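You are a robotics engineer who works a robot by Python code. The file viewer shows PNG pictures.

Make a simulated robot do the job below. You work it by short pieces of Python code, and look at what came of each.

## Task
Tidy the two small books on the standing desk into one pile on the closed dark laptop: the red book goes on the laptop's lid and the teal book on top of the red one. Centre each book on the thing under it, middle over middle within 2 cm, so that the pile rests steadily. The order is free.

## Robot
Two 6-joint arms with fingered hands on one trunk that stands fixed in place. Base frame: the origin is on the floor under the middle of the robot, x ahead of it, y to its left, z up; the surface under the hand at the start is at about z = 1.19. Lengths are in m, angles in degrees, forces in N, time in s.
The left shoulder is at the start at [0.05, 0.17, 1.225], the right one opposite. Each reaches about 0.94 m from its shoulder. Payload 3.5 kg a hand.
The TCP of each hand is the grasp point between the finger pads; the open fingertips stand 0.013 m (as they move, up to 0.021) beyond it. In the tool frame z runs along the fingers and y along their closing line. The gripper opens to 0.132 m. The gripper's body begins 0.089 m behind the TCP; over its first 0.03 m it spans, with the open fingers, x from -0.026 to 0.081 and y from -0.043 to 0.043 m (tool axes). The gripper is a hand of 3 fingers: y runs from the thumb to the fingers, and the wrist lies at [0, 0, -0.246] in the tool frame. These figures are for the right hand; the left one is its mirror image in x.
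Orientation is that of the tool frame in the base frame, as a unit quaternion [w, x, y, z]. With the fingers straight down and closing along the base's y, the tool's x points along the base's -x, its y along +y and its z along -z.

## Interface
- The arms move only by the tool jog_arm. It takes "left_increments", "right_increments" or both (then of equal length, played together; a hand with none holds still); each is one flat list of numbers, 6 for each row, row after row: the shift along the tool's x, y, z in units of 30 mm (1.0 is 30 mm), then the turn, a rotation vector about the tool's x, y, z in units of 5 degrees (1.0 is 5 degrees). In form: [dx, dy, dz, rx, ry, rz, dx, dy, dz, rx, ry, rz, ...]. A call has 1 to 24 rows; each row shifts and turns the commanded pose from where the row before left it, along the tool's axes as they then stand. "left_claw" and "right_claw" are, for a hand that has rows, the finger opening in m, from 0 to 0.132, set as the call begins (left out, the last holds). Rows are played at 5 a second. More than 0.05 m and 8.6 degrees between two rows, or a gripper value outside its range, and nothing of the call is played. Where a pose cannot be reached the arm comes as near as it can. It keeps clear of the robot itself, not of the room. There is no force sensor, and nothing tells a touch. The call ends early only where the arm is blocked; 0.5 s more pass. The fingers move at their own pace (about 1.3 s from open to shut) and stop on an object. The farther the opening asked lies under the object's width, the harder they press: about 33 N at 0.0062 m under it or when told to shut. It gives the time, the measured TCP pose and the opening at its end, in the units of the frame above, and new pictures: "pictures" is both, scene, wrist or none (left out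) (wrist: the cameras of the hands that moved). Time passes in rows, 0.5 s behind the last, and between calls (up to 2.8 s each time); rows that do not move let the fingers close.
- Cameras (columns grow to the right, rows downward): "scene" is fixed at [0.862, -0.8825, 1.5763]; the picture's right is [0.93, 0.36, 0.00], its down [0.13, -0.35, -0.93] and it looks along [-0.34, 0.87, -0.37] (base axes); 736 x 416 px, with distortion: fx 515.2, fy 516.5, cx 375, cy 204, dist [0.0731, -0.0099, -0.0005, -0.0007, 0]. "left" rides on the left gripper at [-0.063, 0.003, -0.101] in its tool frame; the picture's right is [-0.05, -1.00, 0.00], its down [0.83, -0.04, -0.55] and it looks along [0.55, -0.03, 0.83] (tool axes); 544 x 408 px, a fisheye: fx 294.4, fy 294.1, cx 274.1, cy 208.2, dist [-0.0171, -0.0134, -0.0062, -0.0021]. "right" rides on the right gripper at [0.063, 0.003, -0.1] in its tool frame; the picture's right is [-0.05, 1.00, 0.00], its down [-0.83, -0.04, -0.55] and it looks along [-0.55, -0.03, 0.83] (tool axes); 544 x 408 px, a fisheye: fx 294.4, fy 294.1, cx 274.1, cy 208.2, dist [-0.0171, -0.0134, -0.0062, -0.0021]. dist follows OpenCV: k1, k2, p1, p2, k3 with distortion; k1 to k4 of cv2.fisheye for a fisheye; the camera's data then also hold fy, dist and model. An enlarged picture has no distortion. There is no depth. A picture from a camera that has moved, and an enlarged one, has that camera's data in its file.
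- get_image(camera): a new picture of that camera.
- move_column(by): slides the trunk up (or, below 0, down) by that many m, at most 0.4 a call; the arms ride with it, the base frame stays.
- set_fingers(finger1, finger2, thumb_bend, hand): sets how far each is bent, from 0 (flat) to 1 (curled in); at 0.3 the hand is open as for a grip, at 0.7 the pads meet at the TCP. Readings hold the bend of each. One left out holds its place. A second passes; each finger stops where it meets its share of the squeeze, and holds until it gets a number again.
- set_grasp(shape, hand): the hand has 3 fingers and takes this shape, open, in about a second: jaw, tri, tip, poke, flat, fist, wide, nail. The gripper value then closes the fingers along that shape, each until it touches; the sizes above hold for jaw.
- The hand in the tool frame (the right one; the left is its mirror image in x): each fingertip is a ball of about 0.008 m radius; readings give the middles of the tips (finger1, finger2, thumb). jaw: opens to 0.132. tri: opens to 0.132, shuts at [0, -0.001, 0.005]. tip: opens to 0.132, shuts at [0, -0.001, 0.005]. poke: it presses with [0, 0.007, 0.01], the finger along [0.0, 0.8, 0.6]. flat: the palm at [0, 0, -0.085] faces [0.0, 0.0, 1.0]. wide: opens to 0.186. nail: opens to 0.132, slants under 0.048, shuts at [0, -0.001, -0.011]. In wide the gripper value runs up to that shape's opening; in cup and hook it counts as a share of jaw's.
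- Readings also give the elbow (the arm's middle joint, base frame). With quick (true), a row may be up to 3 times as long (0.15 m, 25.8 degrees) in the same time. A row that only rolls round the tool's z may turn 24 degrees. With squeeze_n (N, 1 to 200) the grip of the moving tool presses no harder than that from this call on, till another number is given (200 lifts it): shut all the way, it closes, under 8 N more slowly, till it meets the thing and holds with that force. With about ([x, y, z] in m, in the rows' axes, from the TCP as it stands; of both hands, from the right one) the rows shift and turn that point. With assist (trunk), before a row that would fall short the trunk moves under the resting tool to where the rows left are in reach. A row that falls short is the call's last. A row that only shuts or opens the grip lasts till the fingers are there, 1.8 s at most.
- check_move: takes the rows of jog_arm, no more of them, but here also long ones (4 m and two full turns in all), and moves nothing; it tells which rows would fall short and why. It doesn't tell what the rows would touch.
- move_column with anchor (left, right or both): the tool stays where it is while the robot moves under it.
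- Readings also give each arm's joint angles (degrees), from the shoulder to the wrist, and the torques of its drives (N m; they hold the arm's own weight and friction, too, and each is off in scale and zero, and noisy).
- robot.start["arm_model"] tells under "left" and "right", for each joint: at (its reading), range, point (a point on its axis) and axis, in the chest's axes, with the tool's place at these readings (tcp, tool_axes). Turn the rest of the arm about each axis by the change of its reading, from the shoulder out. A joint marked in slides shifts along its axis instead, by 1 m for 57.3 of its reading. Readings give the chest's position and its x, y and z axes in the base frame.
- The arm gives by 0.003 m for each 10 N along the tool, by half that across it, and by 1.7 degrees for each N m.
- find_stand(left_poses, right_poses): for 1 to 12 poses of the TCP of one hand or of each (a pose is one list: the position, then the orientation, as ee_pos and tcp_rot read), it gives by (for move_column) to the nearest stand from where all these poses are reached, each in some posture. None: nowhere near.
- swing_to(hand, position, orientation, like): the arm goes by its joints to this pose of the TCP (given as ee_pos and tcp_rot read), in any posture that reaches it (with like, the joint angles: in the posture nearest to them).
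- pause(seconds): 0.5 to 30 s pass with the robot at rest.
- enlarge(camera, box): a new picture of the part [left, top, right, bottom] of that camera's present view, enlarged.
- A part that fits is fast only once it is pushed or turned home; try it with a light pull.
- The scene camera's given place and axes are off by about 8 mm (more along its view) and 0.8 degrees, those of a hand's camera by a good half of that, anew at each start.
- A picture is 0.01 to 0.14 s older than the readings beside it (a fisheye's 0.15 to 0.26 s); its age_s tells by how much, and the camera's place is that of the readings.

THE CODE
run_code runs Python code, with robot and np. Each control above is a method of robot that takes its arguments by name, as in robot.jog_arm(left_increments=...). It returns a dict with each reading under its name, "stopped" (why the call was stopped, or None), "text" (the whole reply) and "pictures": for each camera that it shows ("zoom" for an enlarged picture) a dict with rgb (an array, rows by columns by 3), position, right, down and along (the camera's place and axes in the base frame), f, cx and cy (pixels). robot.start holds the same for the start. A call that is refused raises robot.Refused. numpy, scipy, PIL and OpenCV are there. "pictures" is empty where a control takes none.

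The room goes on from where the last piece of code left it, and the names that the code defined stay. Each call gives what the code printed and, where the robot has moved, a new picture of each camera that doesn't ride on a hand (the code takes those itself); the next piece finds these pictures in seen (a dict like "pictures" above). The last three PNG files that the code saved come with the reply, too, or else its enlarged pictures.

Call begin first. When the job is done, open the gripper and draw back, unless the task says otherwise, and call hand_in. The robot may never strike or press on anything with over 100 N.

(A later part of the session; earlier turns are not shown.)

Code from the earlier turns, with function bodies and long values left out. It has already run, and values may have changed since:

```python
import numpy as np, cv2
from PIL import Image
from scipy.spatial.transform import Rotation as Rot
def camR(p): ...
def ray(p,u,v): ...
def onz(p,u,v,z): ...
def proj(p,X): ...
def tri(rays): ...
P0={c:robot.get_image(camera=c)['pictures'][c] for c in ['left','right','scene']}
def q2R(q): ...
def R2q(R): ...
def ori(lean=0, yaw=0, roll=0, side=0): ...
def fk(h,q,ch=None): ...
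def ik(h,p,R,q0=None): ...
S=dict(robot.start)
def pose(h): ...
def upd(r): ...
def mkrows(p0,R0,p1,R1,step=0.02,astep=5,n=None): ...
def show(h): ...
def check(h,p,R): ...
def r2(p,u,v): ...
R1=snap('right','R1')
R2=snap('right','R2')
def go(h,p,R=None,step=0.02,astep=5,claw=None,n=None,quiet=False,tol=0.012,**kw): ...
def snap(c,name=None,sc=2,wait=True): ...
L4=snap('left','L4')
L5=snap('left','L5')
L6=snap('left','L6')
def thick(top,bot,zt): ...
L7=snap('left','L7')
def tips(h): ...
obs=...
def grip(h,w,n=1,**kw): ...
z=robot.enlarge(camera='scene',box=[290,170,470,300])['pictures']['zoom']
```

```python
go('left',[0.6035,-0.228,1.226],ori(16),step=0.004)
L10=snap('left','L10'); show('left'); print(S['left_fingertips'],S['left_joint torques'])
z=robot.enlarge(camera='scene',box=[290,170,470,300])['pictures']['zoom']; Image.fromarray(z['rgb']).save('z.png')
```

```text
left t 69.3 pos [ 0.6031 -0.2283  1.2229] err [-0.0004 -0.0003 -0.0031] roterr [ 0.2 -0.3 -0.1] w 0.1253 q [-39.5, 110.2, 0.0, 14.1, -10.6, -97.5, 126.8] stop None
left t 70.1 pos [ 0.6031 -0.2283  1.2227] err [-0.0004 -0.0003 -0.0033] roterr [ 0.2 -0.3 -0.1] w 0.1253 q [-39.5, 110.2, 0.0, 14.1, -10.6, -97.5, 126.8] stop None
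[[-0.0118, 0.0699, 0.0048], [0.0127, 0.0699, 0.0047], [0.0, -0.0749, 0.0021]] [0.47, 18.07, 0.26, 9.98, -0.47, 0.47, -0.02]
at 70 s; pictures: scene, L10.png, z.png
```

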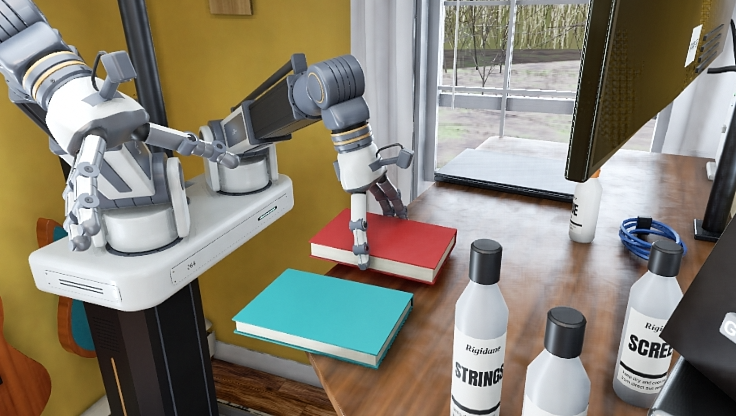

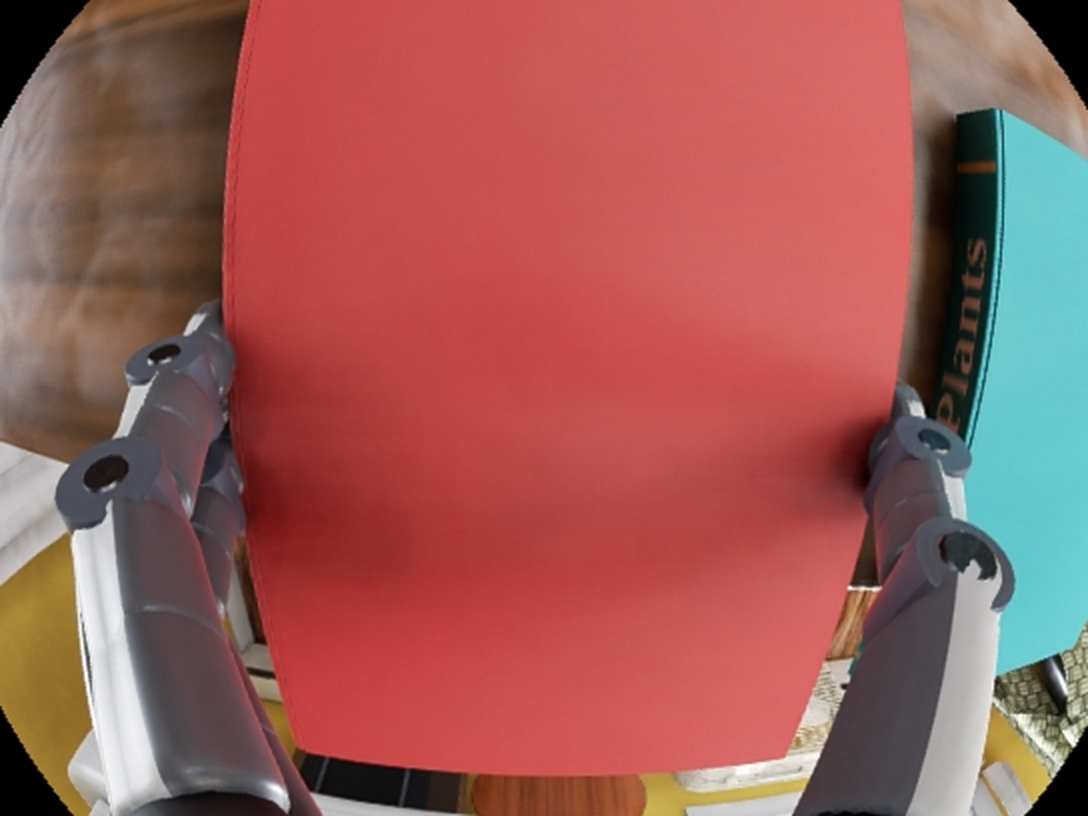

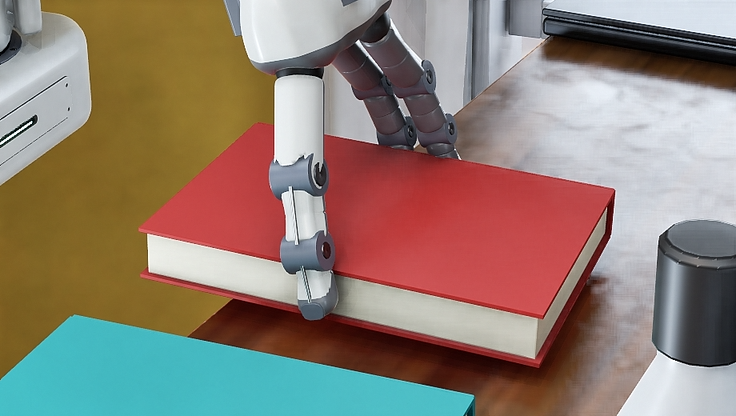

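```python
print('monitor corner',tri([r2(R1,185,455),r2(R2,136,455)]))
print('monitor corner on scene', [onz(P0['scene'],567,180,zz) for zz in (1.3,1.35,1.4,1.45)])
go('left',[0.62,-0.20,1.25],ori(17),step=0.008)
go('left',[0.68,-0.03,1.272],ori(17.5,-3),step=0.012)
L11=snap('left','L11'); show('left'); print(S['left_fingertips'],S['left_joint torques'])
z=robot.enlarge(camera='scene',box=[370,110,570,250])['pictures']['zoom']; Image.fromarray(z['rgb']).save('z.png')
R9=snap('right','R9',wait=False)
```

```text
monitor corner (array([0.9712, 0.0513, 1.4565]), [0.00036477082145992996, 0.00036477082145985656])
monitor corner on scene [array([ 0.8619, -0.0264,  1.3   ]), array([ 0.8619, -0.1813,  1.35  ]), array([ 0.8619, -0.3362,  1.4   ]), array([ 0.862 , -0.4912,  1.45  ])]
left t 71.8 pos [ 0.6196 -0.2008  1.2482] err [-0.0004 -0.0008 -0.0018] roterr [ 0.1  0.3 -0.3] w 0.1253 q [-36.6, 112.3, 0.0, 14.3, -10.0, -98.6, 123.7] stop None
left t 76.2 pos [ 0.6783 -0.0306  1.2711] err [-0.0017 -0.0006 -0.0009] roterr [-0.1 -0.2 -0. ] w 0.1252 q [-19.5, 115.2, 0.0, 13.0, -5.0, -97.9, 105.1] stop None
left t 77.0 pos [ 0.6786 -0.0309  1.2711] err [-0.0014 -0.0009 -0.0009] roterr [-0.1 -0.2 -0. ] w 0.1252 q [-19.5, 115.2, 0.0, 13.0, -5.0, -97.9, 105.1] stop None
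[[-0.0118, 0.0699, 0.0048], [0.0115, 0.0695, 0.0044], [0.0, -0.0749, 0.0021]] [0.65, 17.37, 0.52, 12.58, -0.27, 0.59, -0.02]
at 77 s; pictures: scene, L11.png, z.png, R9.png
```

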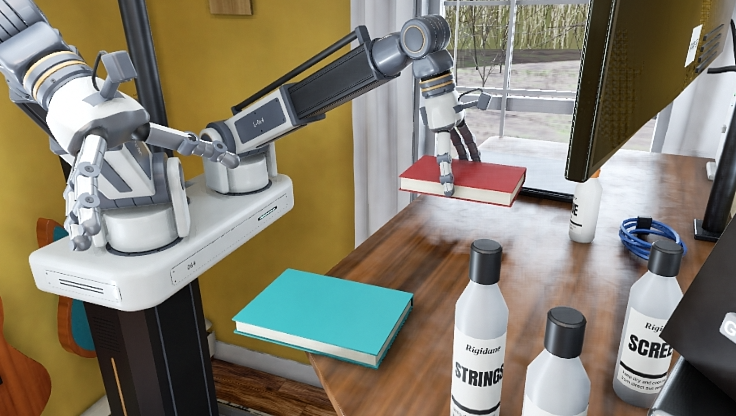

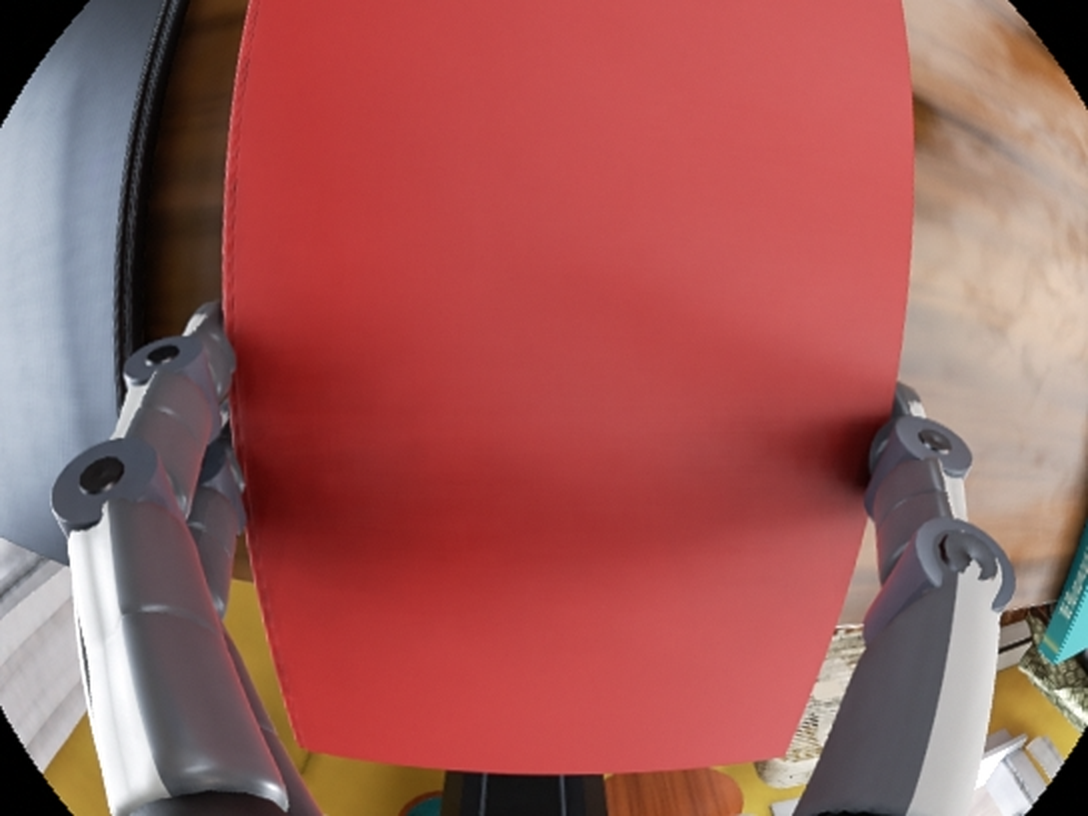

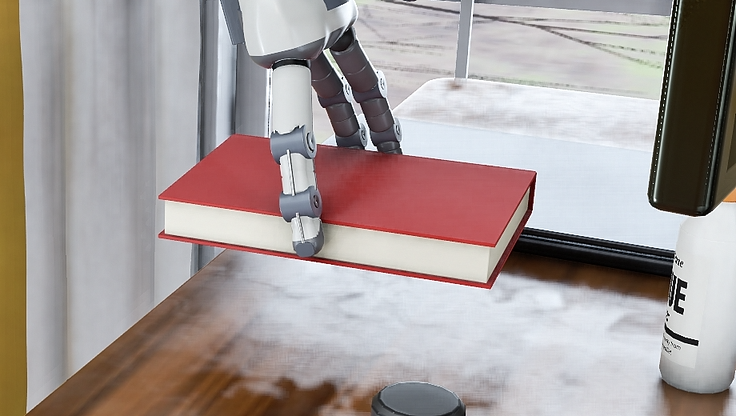

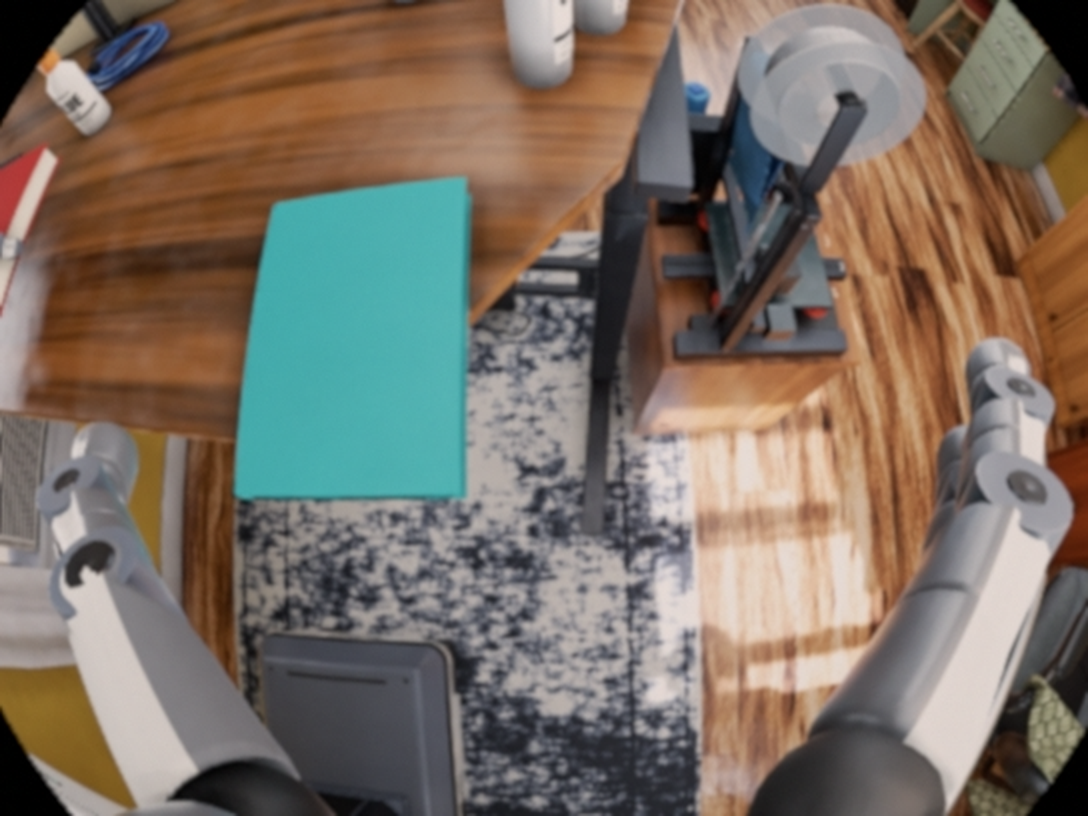

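```python
go('left',[0.745,0.2225,1.268],ori(17.5,-6.8),step=0.013)
go('left',[0.745,0.2225,1.248],ori(17.3,-6.8),step=0.006)
L12=snap('left','L12'); show('left'); print(S['left_fingertips'],S['left_joint torques'])
z=robot.enlarge(camera='scene',box=[420,110,600,220])['pictures']['zoom']; Image.fromarray(z['rgb']).save('z.png')
```

```text
left t 82.3 pos [0.7445 0.2214 1.2672] err [-0.0005 -0.0011 -0.0008] roterr [ 0.2 -0.1  0.1] w 0.1247 q [5.6, 113.7, 0.0, 14.9, 3.6, -96.5, 78.6] stop None
left t 83.4 pos [0.7434 0.2213 1.2472] err [-0.0016 -0.0012 -0.0008] roterr [ 0.1 -0.2  0.1] w 0.1247 q [5.5, 112.1, 0.0, 14.4, 3.6, -94.9, 78.5] stop None
left t 84.2 pos [0.7433 0.2211 1.2473] err [-0.0017 -0.0014 -0.0007] roterr [ 0.1 -0.2  0.1] w 0.125 q [5.5, 112.1, 0.0, 14.4, 3.6, -94.9, 78.5] stop None
[[-0.0118, 0.0693, 0.0062], [0.0118, 0.0674, 0.0042], [-0.0003, -0.0773, 0.0028]] [0.53, 18.27, 0.18, 10.89, 0.08, 0.67, 0.01]
at 84 s; pictures: scene, L12.png, z.png
```

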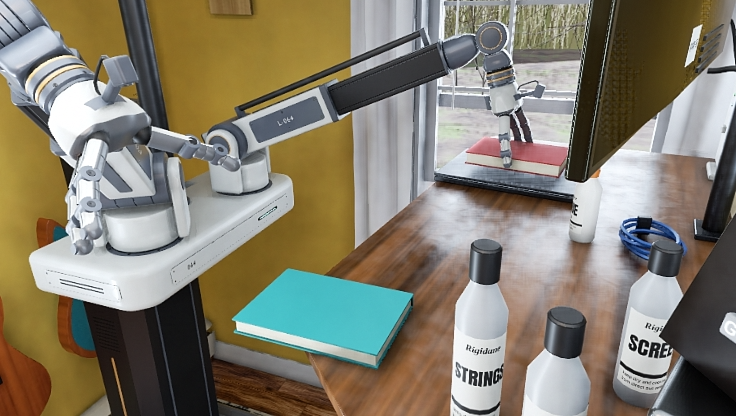

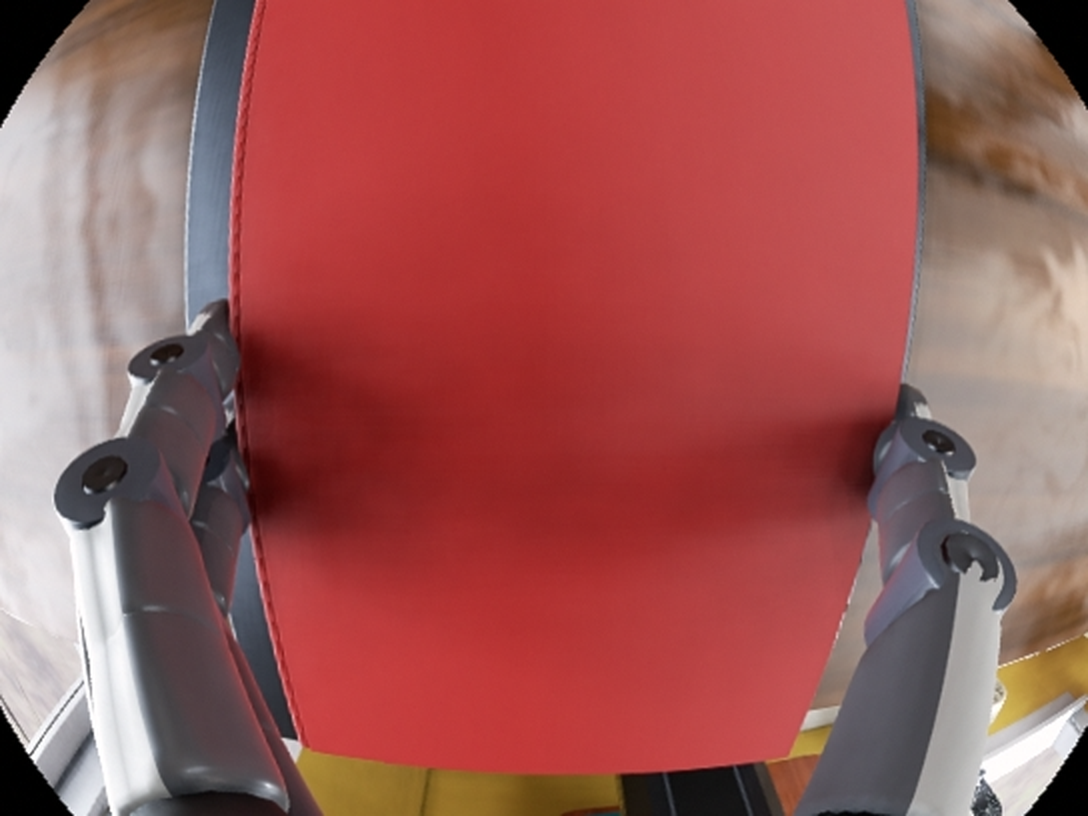

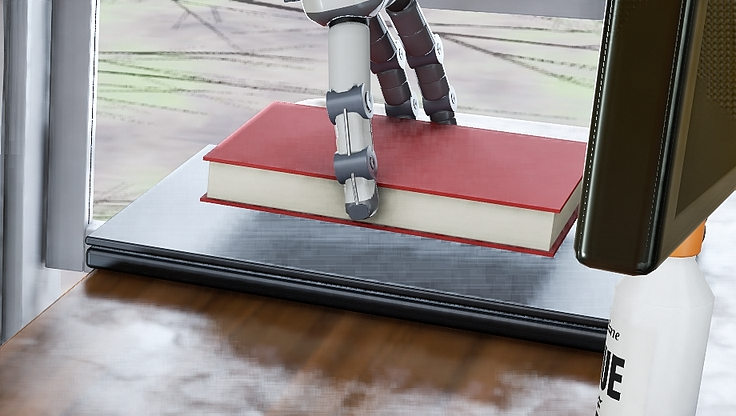

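```python
def oz2(p,u,v,z): return onz(p,u/2-.25,v/2-.25,z)
Ry=Rot.from_euler('z',-6.8,degrees=True).as_matrix(); LCEN=np.array([0.7455,0.2205,0])
for nm,u,v,zz in [('lapL',187,250,1.217),('lapR',925,150,1.217),('bookL',229,250,1.258),('bookR',918,150,1.258),('b nl',301,747,1.258),('b nr',789,757,1.258)]:
    print(nm,Ry.T@(oz2(L12,u,v,zz)-LCEN))
for zz in (1.242,1.238,1.235,1.232):
    go('left',[0.747,0.2255,zz],ori(17.3,-6.8),step=0.003); print('  ',S['left_joint torques'])
L13=snap('left','L13'); show('left'); print(S['left_fingertips'],S['left_joint torques'])
z=robot.enlarge(camera='scene',box=[420,110,600,220])['pictures']['zoom']; Image.fromarray(z['rgb']).save('z.png')
```

```text
lapL [0.029  0.1023 1.217 ]
lapR [ 0.0707 -0.1047  1.217 ]
bookL [0.0279 0.0637 1.258 ]
bookR [ 0.0579 -0.0719  1.258 ]
b nl [-0.1016  0.0646  1.258 ]
b nr [-0.101  -0.0735  1.258 ]
left t 85.2 pos [0.7457 0.2248 1.2413] err [-0.0013 -0.0007 -0.0007] roterr [ 0.1 -0.1 -0. ] w 0.125 q [5.8, 111.5, 0.0, 14.4, 3.7, -94.3, 78.2] stop None
   [0.62, 18.04, 0.24, 10.44, 0.11, 0.7, -0.08]
left t 86.0 pos [0.7449 0.2242 1.237 ] err [-0.0021 -0.0013 -0.001 ] roterr [ 0.1 -0.1 -0. ] w 0.125 q [5.8, 111.2, 0.0, 14.3, 3.6, -94.1, 78.2] stop None
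   [0.96, 18.52, 0.2, 11.21, 0.1, 0.71, -0.08]
left t 86.6 pos [0.746  0.2251 1.2343] err [-0.001  -0.0004 -0.0007] roterr [ 0.1 -0.1 -0. ] w 0.125 q [5.8, 111.0, 0.0, 14.2, 3.6, -93.8, 78.2] stop None
   [0.47, 18.47, 0.44, 10.63, 0.15, 0.63, -0.05]
left t 87.2 pos [0.7457 0.2235 1.2294] err [-0.0013 -0.002  -0.0026] roterr [-0.  -0.2 -0. ] w 0.125 q [5.7, 110.7, 0.0, 14.1, 3.6, -93.5, 78.3] stop None
   [-0.16, 18.02, 0.24, 10.3, 0.11, 0.69, -0.04]
left t 88.0 pos [0.7457 0.2235 1.2296] err [-0.0013 -0.002  -0.0024] roterr [-0.  -0.2 -0. ] w 0.1251 q [5.7, 110.7, 0.0, 14.1, 3.7, -93.5, 78.3] stop None
[[-0.0116, 0.07, 0.0062], [0.0118, 0.0674, 0.0042], [-0.0003, -0.0773, 0.0028]] [0.5, 18.31, 0.18, 10.33, 0.04, 0.59, -0.05]
at 88 s; pictures: scene, L13.png, z.png
```

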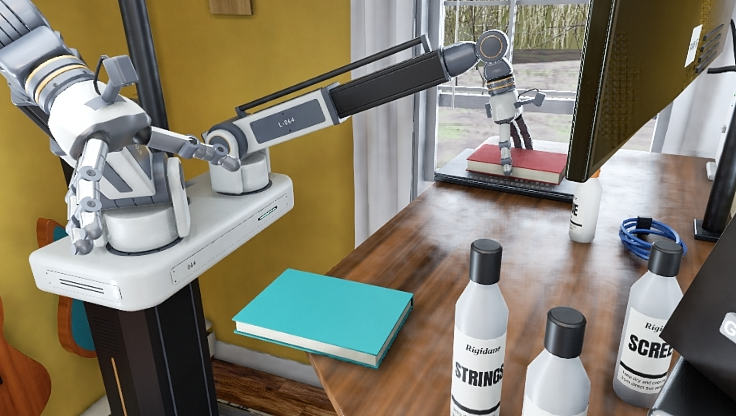

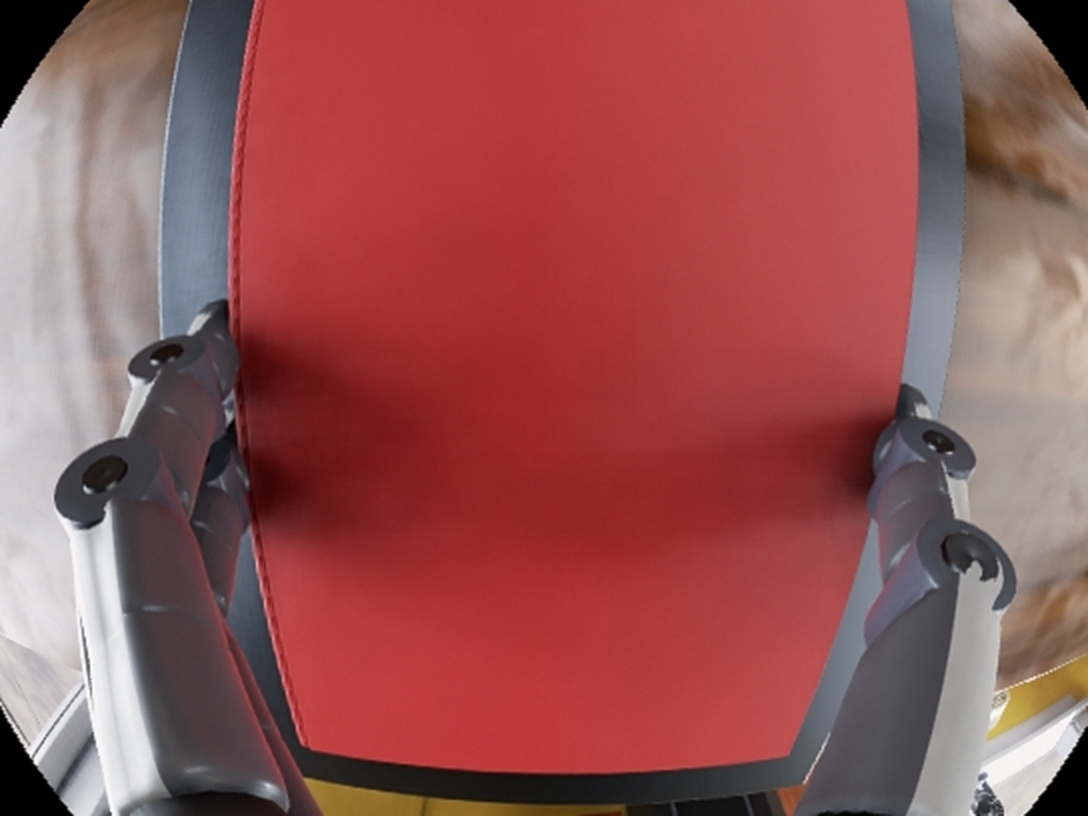

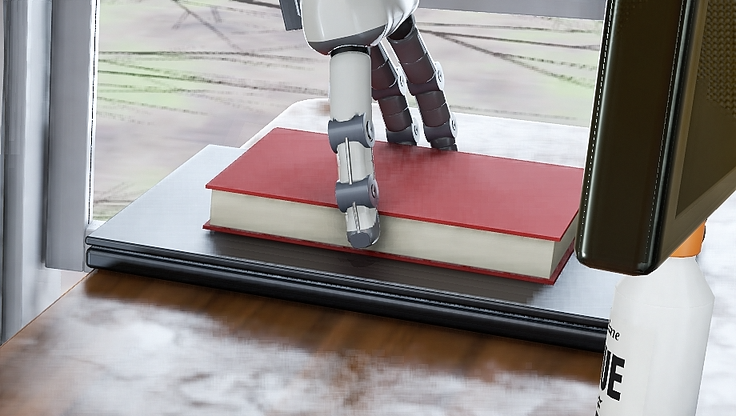

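```python
for zz in (1.230,1.228,1.226,1.224):
    go('left',[0.7475,0.2265,zz],ori(17.3,-6.8),step=0.003); t=S['left_joint torques']; print('  ',t)
    if t[1]<15.8: break
L13=snap('left','L13'); show('left'); print(S['left_fingertips'],S['left_joint torques'])
z=robot.enlarge(camera='scene',box=[420,110,600,220])['pictures']['zoom']; Image.fromarray(z['rgb']).save('z.png')
```

```text
left t 88.5 pos [0.747  0.2259 1.2287] err [-0.0005 -0.0006 -0.0013] roterr [-0.  -0.2 -0. ] w 0.1251 q [5.9, 110.6, 0.0, 14.2, 3.7, -93.4, 78.1] stop None
   [0.69, 17.94, 0.34, 9.55, 0.07, 0.67, -0.04]
left t 89.1 pos [0.7485 0.2271 1.23  ] err [0.001  0.0006 0.002 ] roterr [ 0.1 -0.3  0.1] w 0.1251 q [5.9, 110.6, 0.0, 14.2, 3.7, -93.3, 78.1] stop None
   [0.23, 17.97, 0.45, 10.32, -0.03, 0.25, -0.06]
left t 90.5 pos [0.7462 0.227  1.2293] err [-0.0013  0.0005  0.0033] roterr [-0.1 -0.5  0.2] w 0.1248 q [6.0, 110.5, 0.0, 14.2, 3.9, -93.1, 78.0] stop None
   [0.72, 12.63, 0.04, 6.6, -0.13, -0.21, 0.0]
left t 91.3 pos [0.7462 0.227  1.2292] err [-0.0013  0.0005  0.0032] roterr [-0.  -0.3  0.1] w 0.1247 q [6.0, 110.5, 0.0, 14.2, 3.9, -93.2, 78.0] stop None
[[-0.0123, 0.0701, 0.0052], [0.0118, 0.0691, 0.0048], [-0.0003, -0.0773, 0.0028]] [0.22, 12.15, 0.59, 6.93, -0.25, -0.09, -0.03]
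at 91 s; pictures: scene, L13.png, z.png
```

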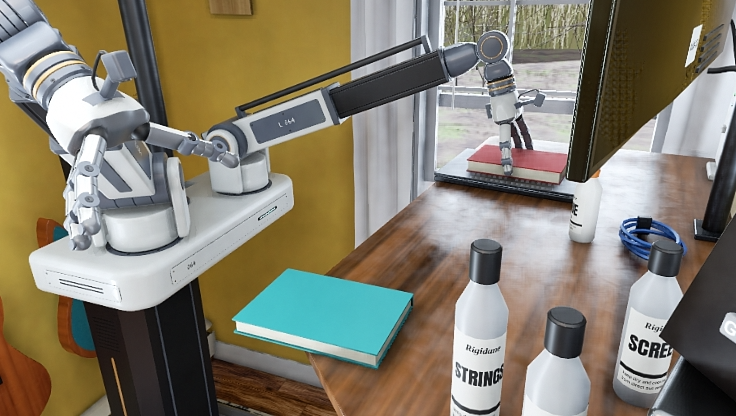

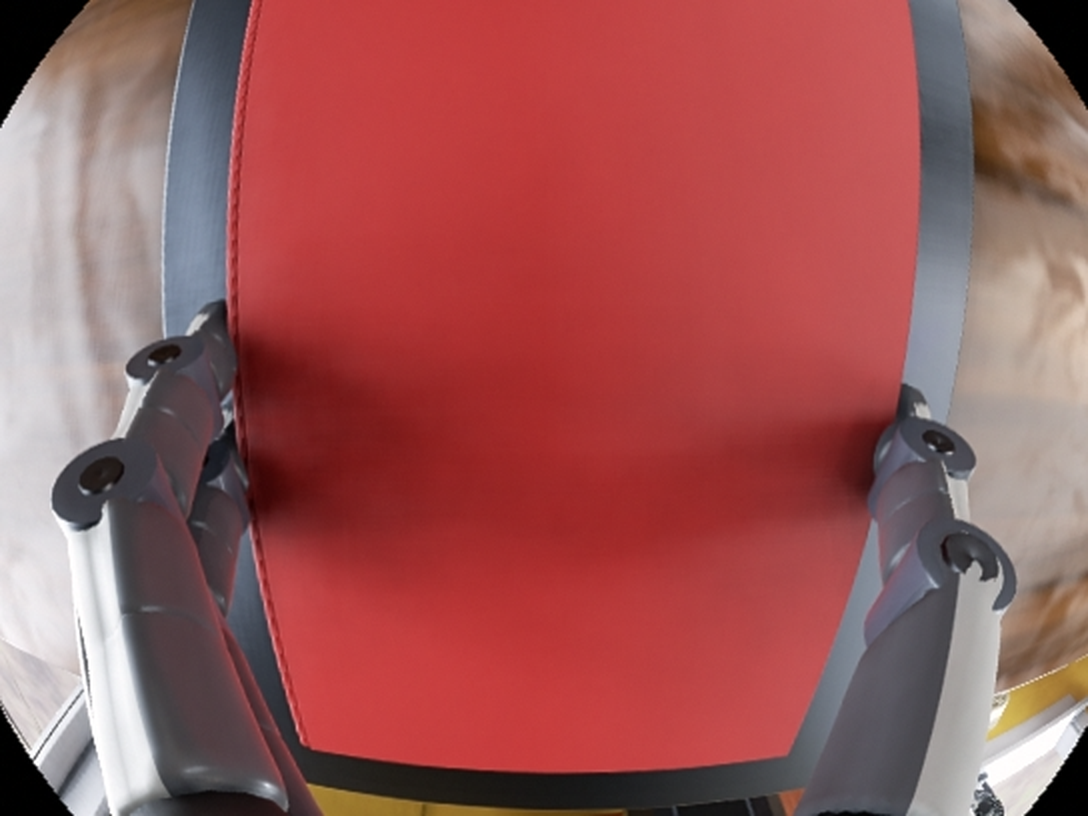

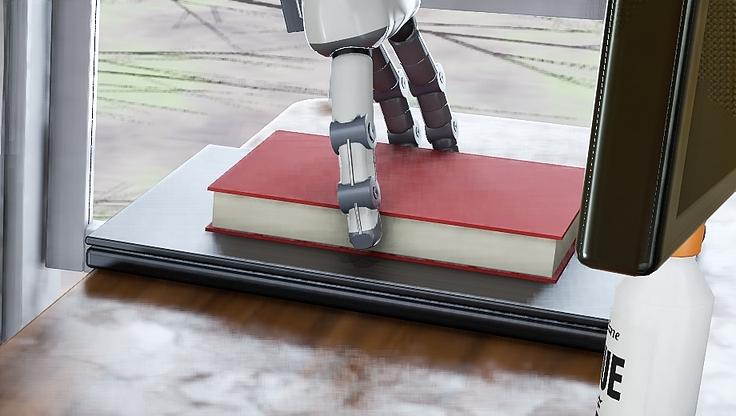

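```python
go('left',[0.7475,0.2265,1.2275],ori(17.3,-6.8),step=0.003)
grip('left',0.14,2); grip('left',0.168,3)
go('left',[0.7445,0.225,1.275],ori(17.5,-6.8),step=0.008)
go('left',[0.72,0.225,1.38],ori(46,-6.8))
L14=snap('left','L14')
z=robot.enlarge(camera='scene',box=[420,110,600,220])['pictures']['zoom']; Image.fromarray(z['rgb']).save('z.png')
```

```text
left t 91.6 pos [0.7462 0.227  1.2293] err [-0.0013  0.0005  0.0018] roterr [-0.1 -0.1  0.1] w 0.1247 q [6.0, 110.5, 0.0, 14.2, 3.9, -93.3, 78.0] stop None
grip 0.14 0.1395 [0.26, 0.27, 0.24] [[-0.0124, 0.0783, 0.0031], [0.0126, 0.0781, 0.0029], [0.0002, -0.0788, 0.0019]] [0.38, 15.17, 0.31, 8.56, -0.02, 0.31, 0.01]
grip 0.168 0.1691 [0.13, 0.13, 0.0] [[-0.0118, 0.0915, -0.0071], [0.012, 0.0921, -0.0071], [0.0006, -0.0928, -0.0084]] [0.73, 14.96, 0.61, 8.83, 0.01, 0.27, -0.06]
left t 96.2 pos [0.744  0.2242 1.2743] err [-0.0005 -0.0008 -0.0007] roterr [ 0.2 -0.   0.1] w 0.1691 q [5.7, 114.3, 0.0, 15.0, 3.7, -97.1, 78.5] stop None
left t 98.0 pos [0.7181 0.2229 1.3804] err [-0.0019 -0.0021  0.0004] roterr [ 0.2 -0.   0.1] w 0.1691 q [8.4, 122.8, 0.0, 9.8, 10.9, -78.0, 76.9] stop None
at 99 s; pictures: scene, L14.png, z.png
```

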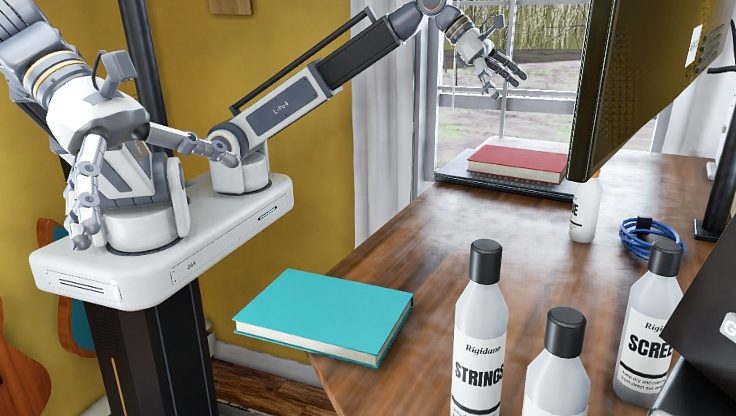

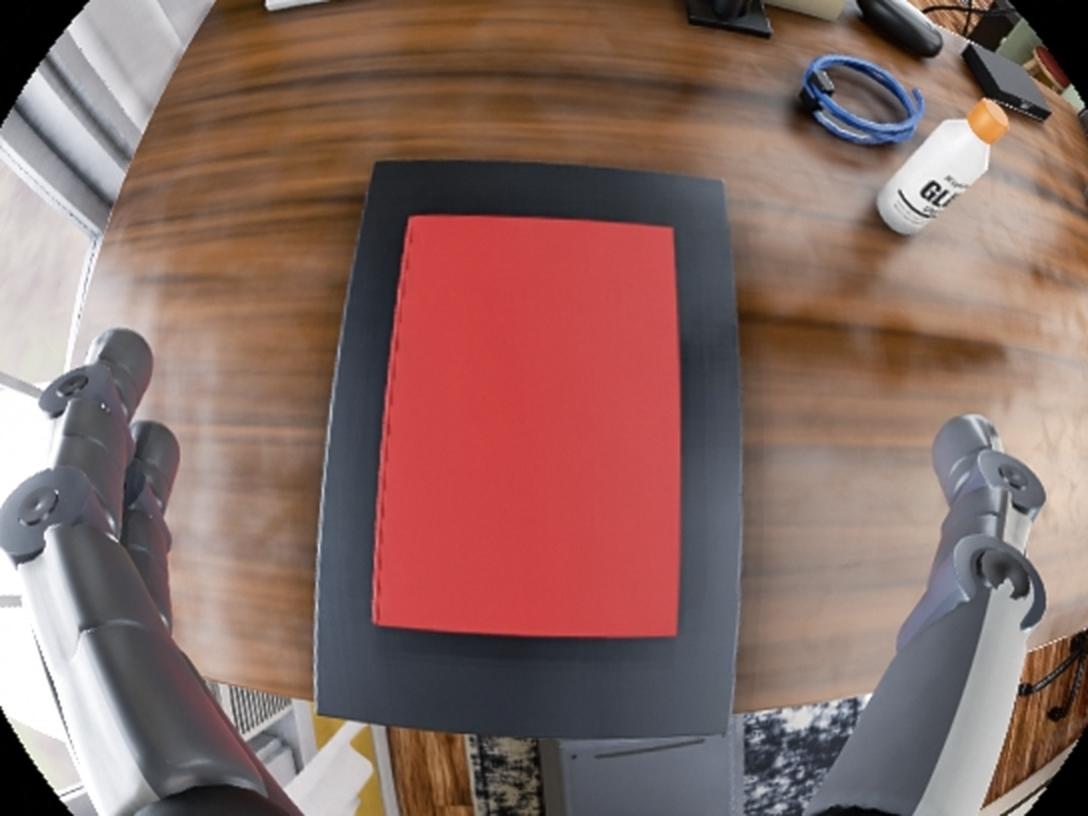

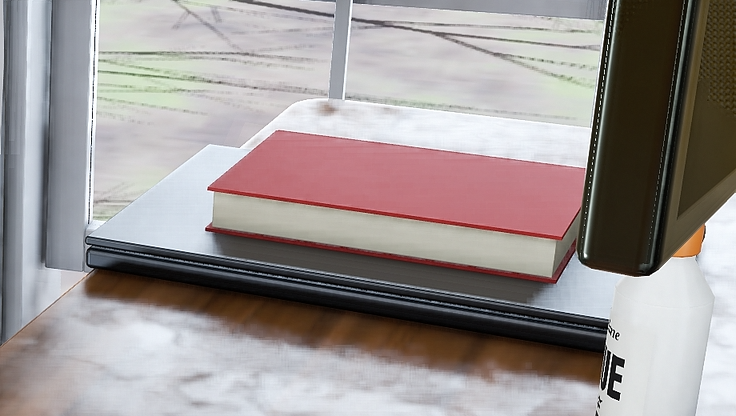

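```python
def rect(p,pts,z):
    C=np.array([oz2(p,u,v,z) for u,v in pts]); d=(C[2]-C[1])+(C[3]-C[0])
    print('centre',C.mean(0),'sides',np.linalg.norm(C-np.roll(C,-1,0),axis=1),'yaw',np.degrees(np.arctan2(d[1],d[0])).round(1)); return C
rect(L14,[(314,714),(728,735),(723,181),(375,161)],1.215)
RC=rect(L14,[(373,625),(677,636),(673,227),(408,215)],1.2405)
go('left',[0.66,0.27,1.38],ori(46,-6.8))
go('right',[0.60,-0.30,1.36],ori(44,roll=180))
R10=snap('right','R10')
go('right',[0.595,-0.408,1.33],ori(38,roll=180))
R11=snap('right','R11')
go('right',[0.592,-0.408,1.25],ori(10,roll=180),claw=0.166)
R12=snap('right','R12'); print(tips('right'),proj(R12,tips('right'))*2+.5, S['right_joint torques'])
```

```text
centre [0.7464 0.2219 1.215 ] sides [0.2084 0.3092 0.2083 0.3095] yaw -7.1
centre [0.7479 0.2231 1.2405] sides [0.1333 0.1976 0.1348 0.1984] yaw -6.3
left t 100.6 pos [0.6604 0.2678 1.3786] err [ 0.0004 -0.0022 -0.0014] roterr [ 0.2 -0.   0.1] w 0.1691 q [15.4, 125.5, 0.0, 7.5, 15.8, -82.0, 71.8] stop None
right t 103.7 pos [ 0.5982 -0.298   1.3625] err [-0.0018  0.002   0.0025] roterr [-0.2  0.1 -0.4] w 0.1848 q [18.6, 128.0, 0.0, 4.7, 12.5, -85.5, 75.6] stop None
right t 106.0 pos [ 0.5914 -0.4069  1.3307] err [-0.0036  0.0011  0.0007] roterr [ 0.2 -0.1  0.2] w 0.1848 q [31.4, 122.9, 0.0, 7.0, 19.0, -89.3, 64.2] stop None
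right t 108.5 pos [ 0.5882 -0.408   1.2499] err [-0.0038  0.     -0.0001] roterr [0.2 0.1 0.1] w 0.1674 q [25.7, 115.6, 0.0, 10.8, 4.6, -106.8, 65.9] stop None
[[ 0.6004 -0.4969  1.258 ]
 [ 0.5761 -0.4971  1.2537]
 [ 0.5872 -0.3139  1.2568]] [[958.0176 348.1031]
 [930.1875 439.3411]
 [156.1945 433.4892]] [1.03, 13.35, 0.32, 11.27, 0.21, -0.03, 0.08]
at 109 s; pictures: scene, R10.png, R11.png, R12.png
```

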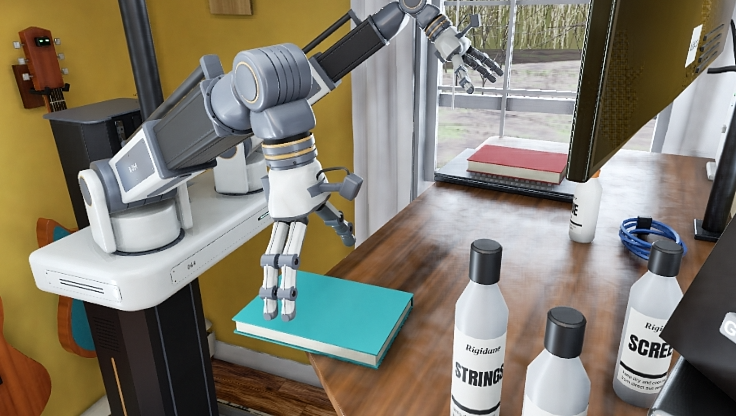

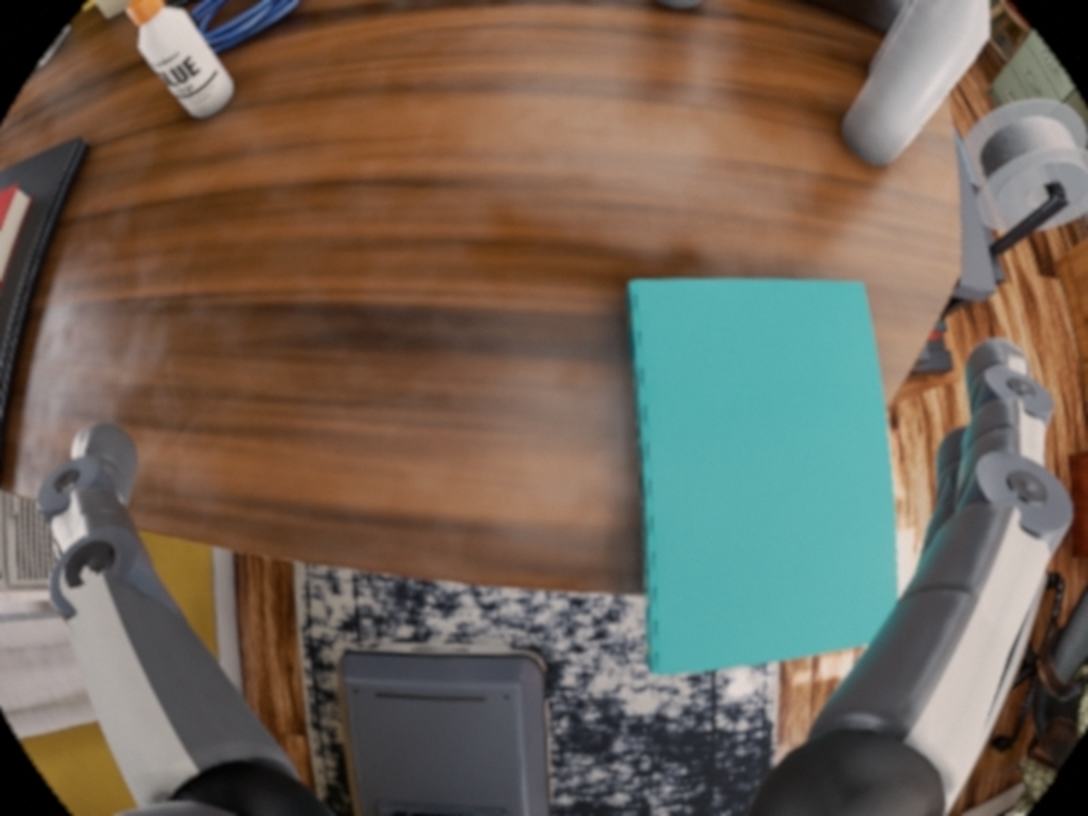

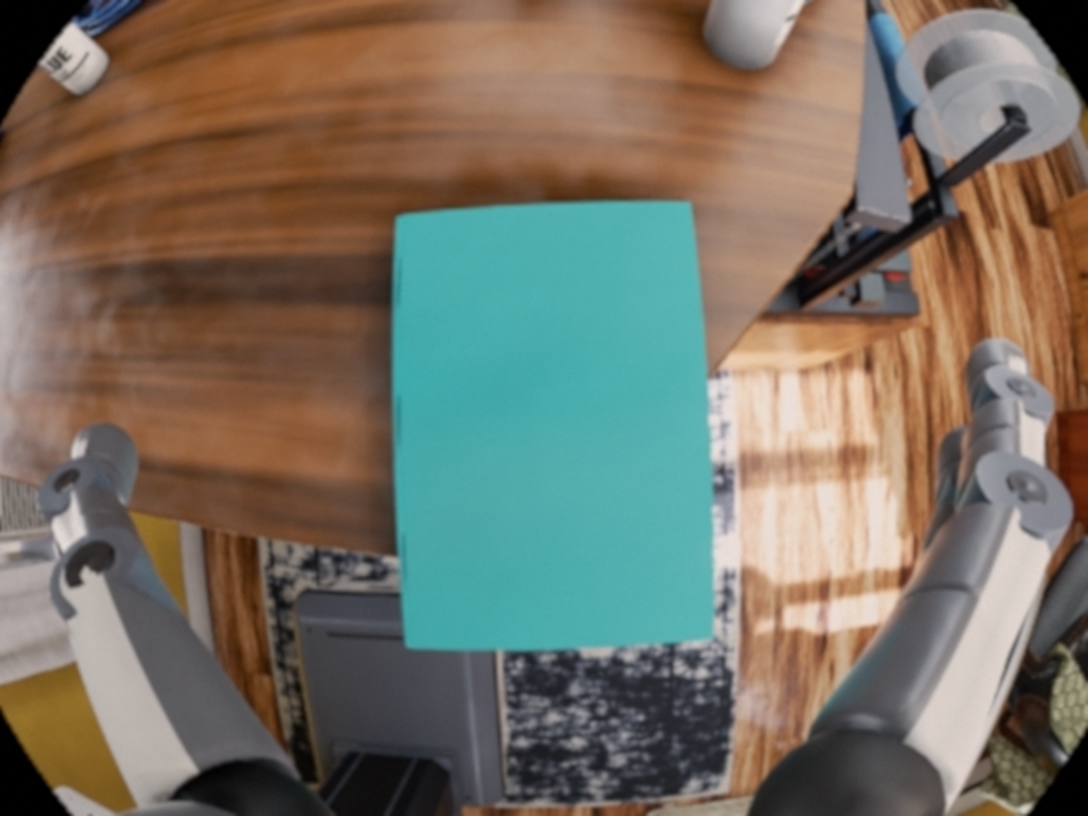

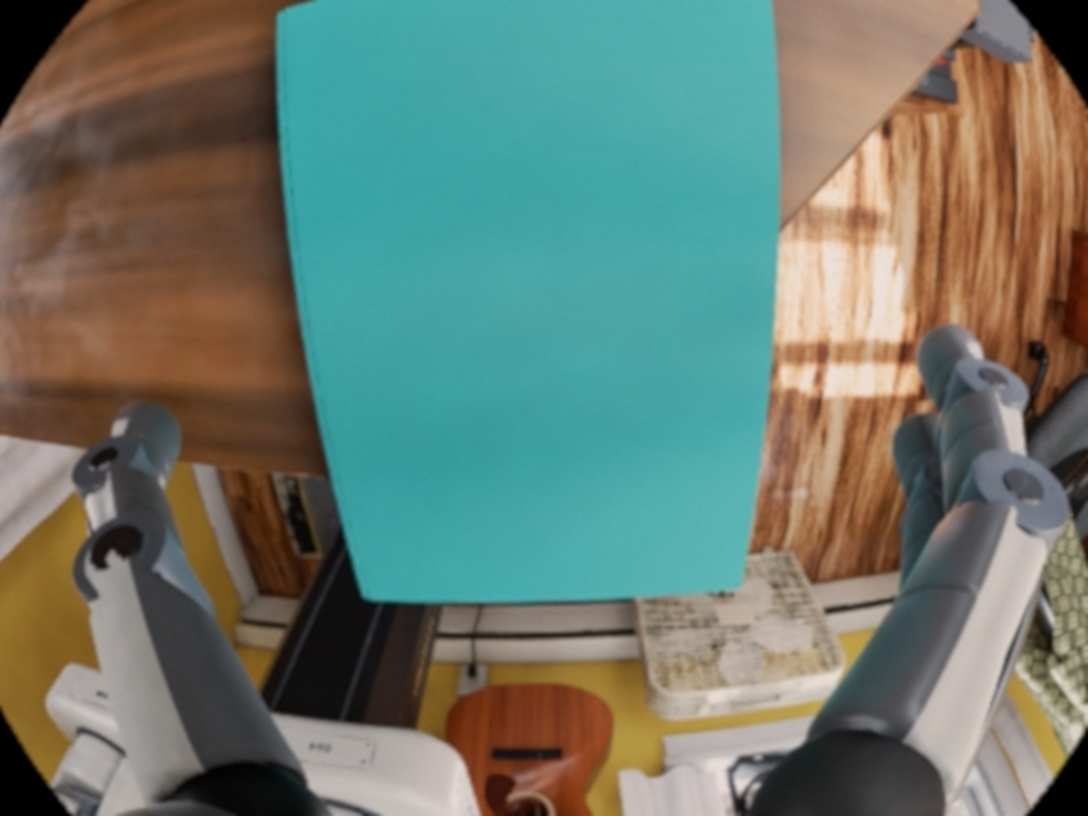

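```python
obs={'nl':[(R10,652,673),(R11,405,648),(R12,361,600)],'nr':[(R11,713,637),(R12,742,589),(R9,463,497)],'fr':[(R10,864,281),(R11,691,200),(R9,466,178)],'fl':[(R10,631,281),(R11,396,215),(R12,278,12),(R9,274,205)]}
C=[]
for k,v in obs.items():
    X,e=tri([r2(*a) for a in v]); print(k,X,np.round(e,4)); C.append(X)
print(np.mean(C,0))
rect(R11,[(405,648),(713,637),(691,200),(396,215)],1.211)
print('desk edge',oz2(R11,397,554,1.192),oz2(R11,709,376,1.192),oz2(R11,853,195,1.192))
```

```text
nl [ 0.4994 -0.3365  1.2115] [0.0003 0.0007 0.0006]
nr [ 0.4979 -0.4693  1.209 ] [0.0007 0.0005 0.0003]
fr [ 0.6888 -0.4692  1.2098] [0.0008 0.0008 0.0001]
fl [ 0.689  -0.3379  1.2099] [0.0014 0.0006 0.0008 0.0003]
[ 0.5938 -0.4032  1.21  ]
centre [ 0.5939 -0.403   1.211 ] sides [0.1315 0.1899 0.1315 0.1904] yaw -0.3
desk edge [ 0.5374 -0.3307  1.192 ] [ 0.612  -0.4743  1.192 ] [ 0.7056 -0.5647  1.192 ]
at 109 s; pictures: none, as the robot has not moved
```

```python
go('right',[0.596,-0.4055,1.225],ori(7,roll=180),step=0.008)
go('right',[0.596,-0.4055,1.206],ori(7,roll=180),step=0.005)
R13=snap('right','R13'); show('right'); print(tips('right'),S['right_joint torques'])
z=robot.enlarge(camera='scene',box=[220,240,430,380])['pictures']['zoom']; Image.fromarray(z['rgb']).save('z.png')
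```

```text
right t 110.5 pos [ 0.5936 -0.404   1.2258] err [-0.0024  0.0015  0.0008] roterr [-0.1  0.3  0.1] w 0.1676 q [24.4, 113.1, 0.0, 11.1, 2.7, -106.9, 66.4] stop None
right t 111.8 pos [ 0.5919 -0.4055  1.2057] err [-0.0041  0.     -0.0003] roterr [-0.1  0.3  0.1] w 0.1676 q [24.5, 111.4, 0.0, 10.6, 2.7, -105.1, 66.2] stop None
right t 112.6 pos [ 0.5919 -0.4056  1.2061] err [-0.0041 -0.0001  0.0001] roterr [-0.1  0.3  0.1] w 0.1676 q [24.5, 111.4, 0.0, 10.6, 2.7, -105.2, 66.2] stop None
[[ 0.6045 -0.4964  1.2139]
 [ 0.5801 -0.4966  1.2109]
 [ 0.5913 -0.3134  1.2127]] [0.93, 13.48, 0.25, 9.95, 0.17, -0.09, 0.1]
at 113 s; pictures: scene, R13.png, z.png
```

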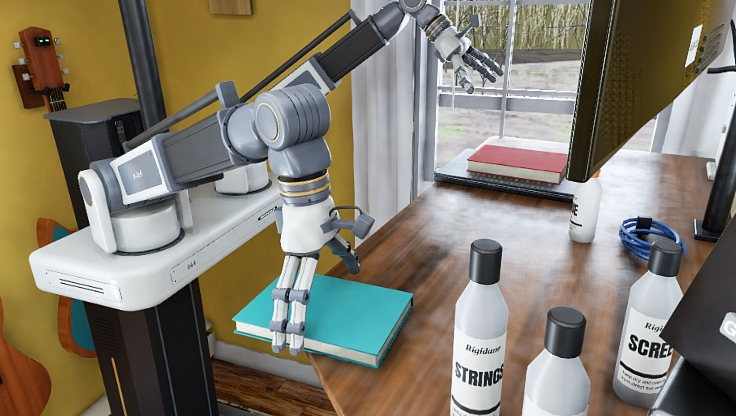

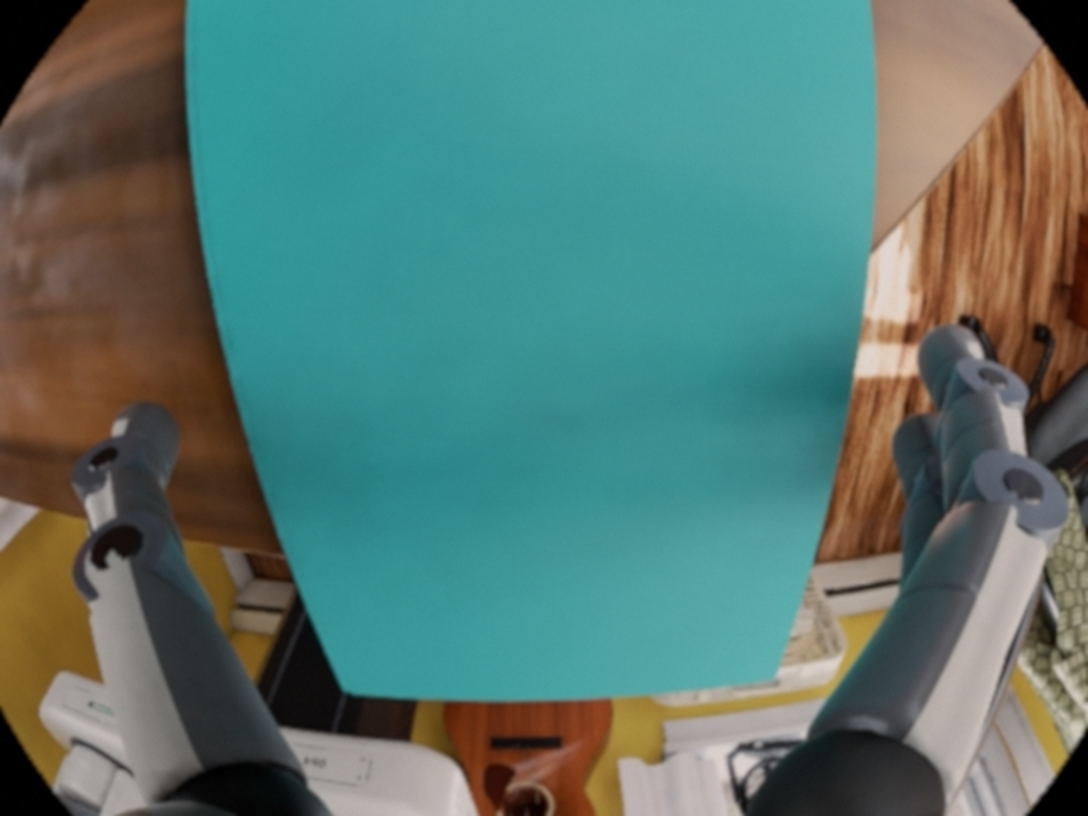

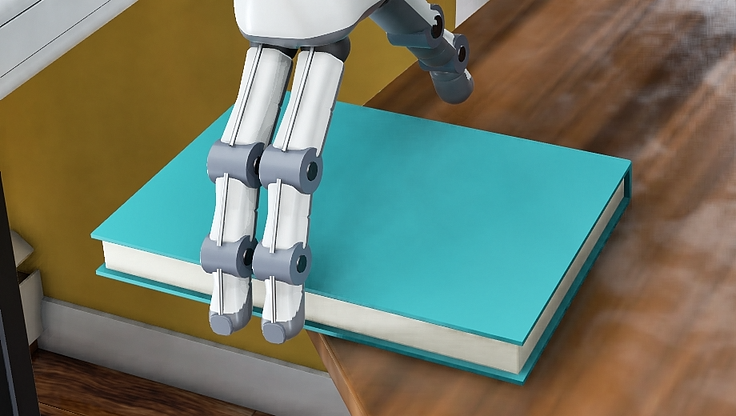

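```python
go('right',[0.598,-0.4055,1.205],ori(7,roll=180),step=0.005)
grip('right',0.148,2)
grip('right',0.115,6,squeeze_n=30)
R14=snap('right','R14'); show('right'); print(tips('right'),S['right_joint torques'])
z=robot.enlarge(camera='scene',box=[220,240,430,380])['pictures']['zoom']; Image.fromarray(z['rgb']).save('z.png')
```

```text
right t 113.2 pos [ 0.5956 -0.4068  1.2056] err [-0.0024 -0.0013  0.0006] roterr [-0.1  0.3  0.1] w 0.1676 q [24.5, 111.3, 0.0, 10.7, 2.7, -105.1, 66.3] stop None
grip 0.148 0.1478 [0.24, 0.24, 0.2] [[0.0118, 0.0811, 0.0007], [-0.0122, 0.0811, 0.0015], [-0.0005, -0.0827, -0.0002]] [0.82, 13.12, 0.33, 9.81, 0.17, -0.04, 0.11]
grip 0.115 0.1248 [0.33, 0.33, 0.31] [[0.0127, 0.0703, 0.0044], [-0.0114, 0.0698, 0.0049], [0.0001, -0.0739, 0.0039]] [0.21, 12.85, 0.64, 8.11, 0.41, -0.36, 0.06]
right t 117.2 pos [ 0.5953 -0.4069  1.2058] err [-0.0027 -0.0014  0.0008] roterr [0.3 0.3 0. ] w 0.1248 q [24.7, 111.3, 0.0, 10.8, 3.2, -105.3, 66.3] stop None
[[ 0.6084 -0.4772  1.2025]
 [ 0.5846 -0.4767  1.1992]
 [ 0.5958 -0.333   1.2024]] [0.22, 13.03, 0.3, 7.87, 0.39, -0.37, 0.07]
at 117 s; pictures: scene, R14.png, z.png
```

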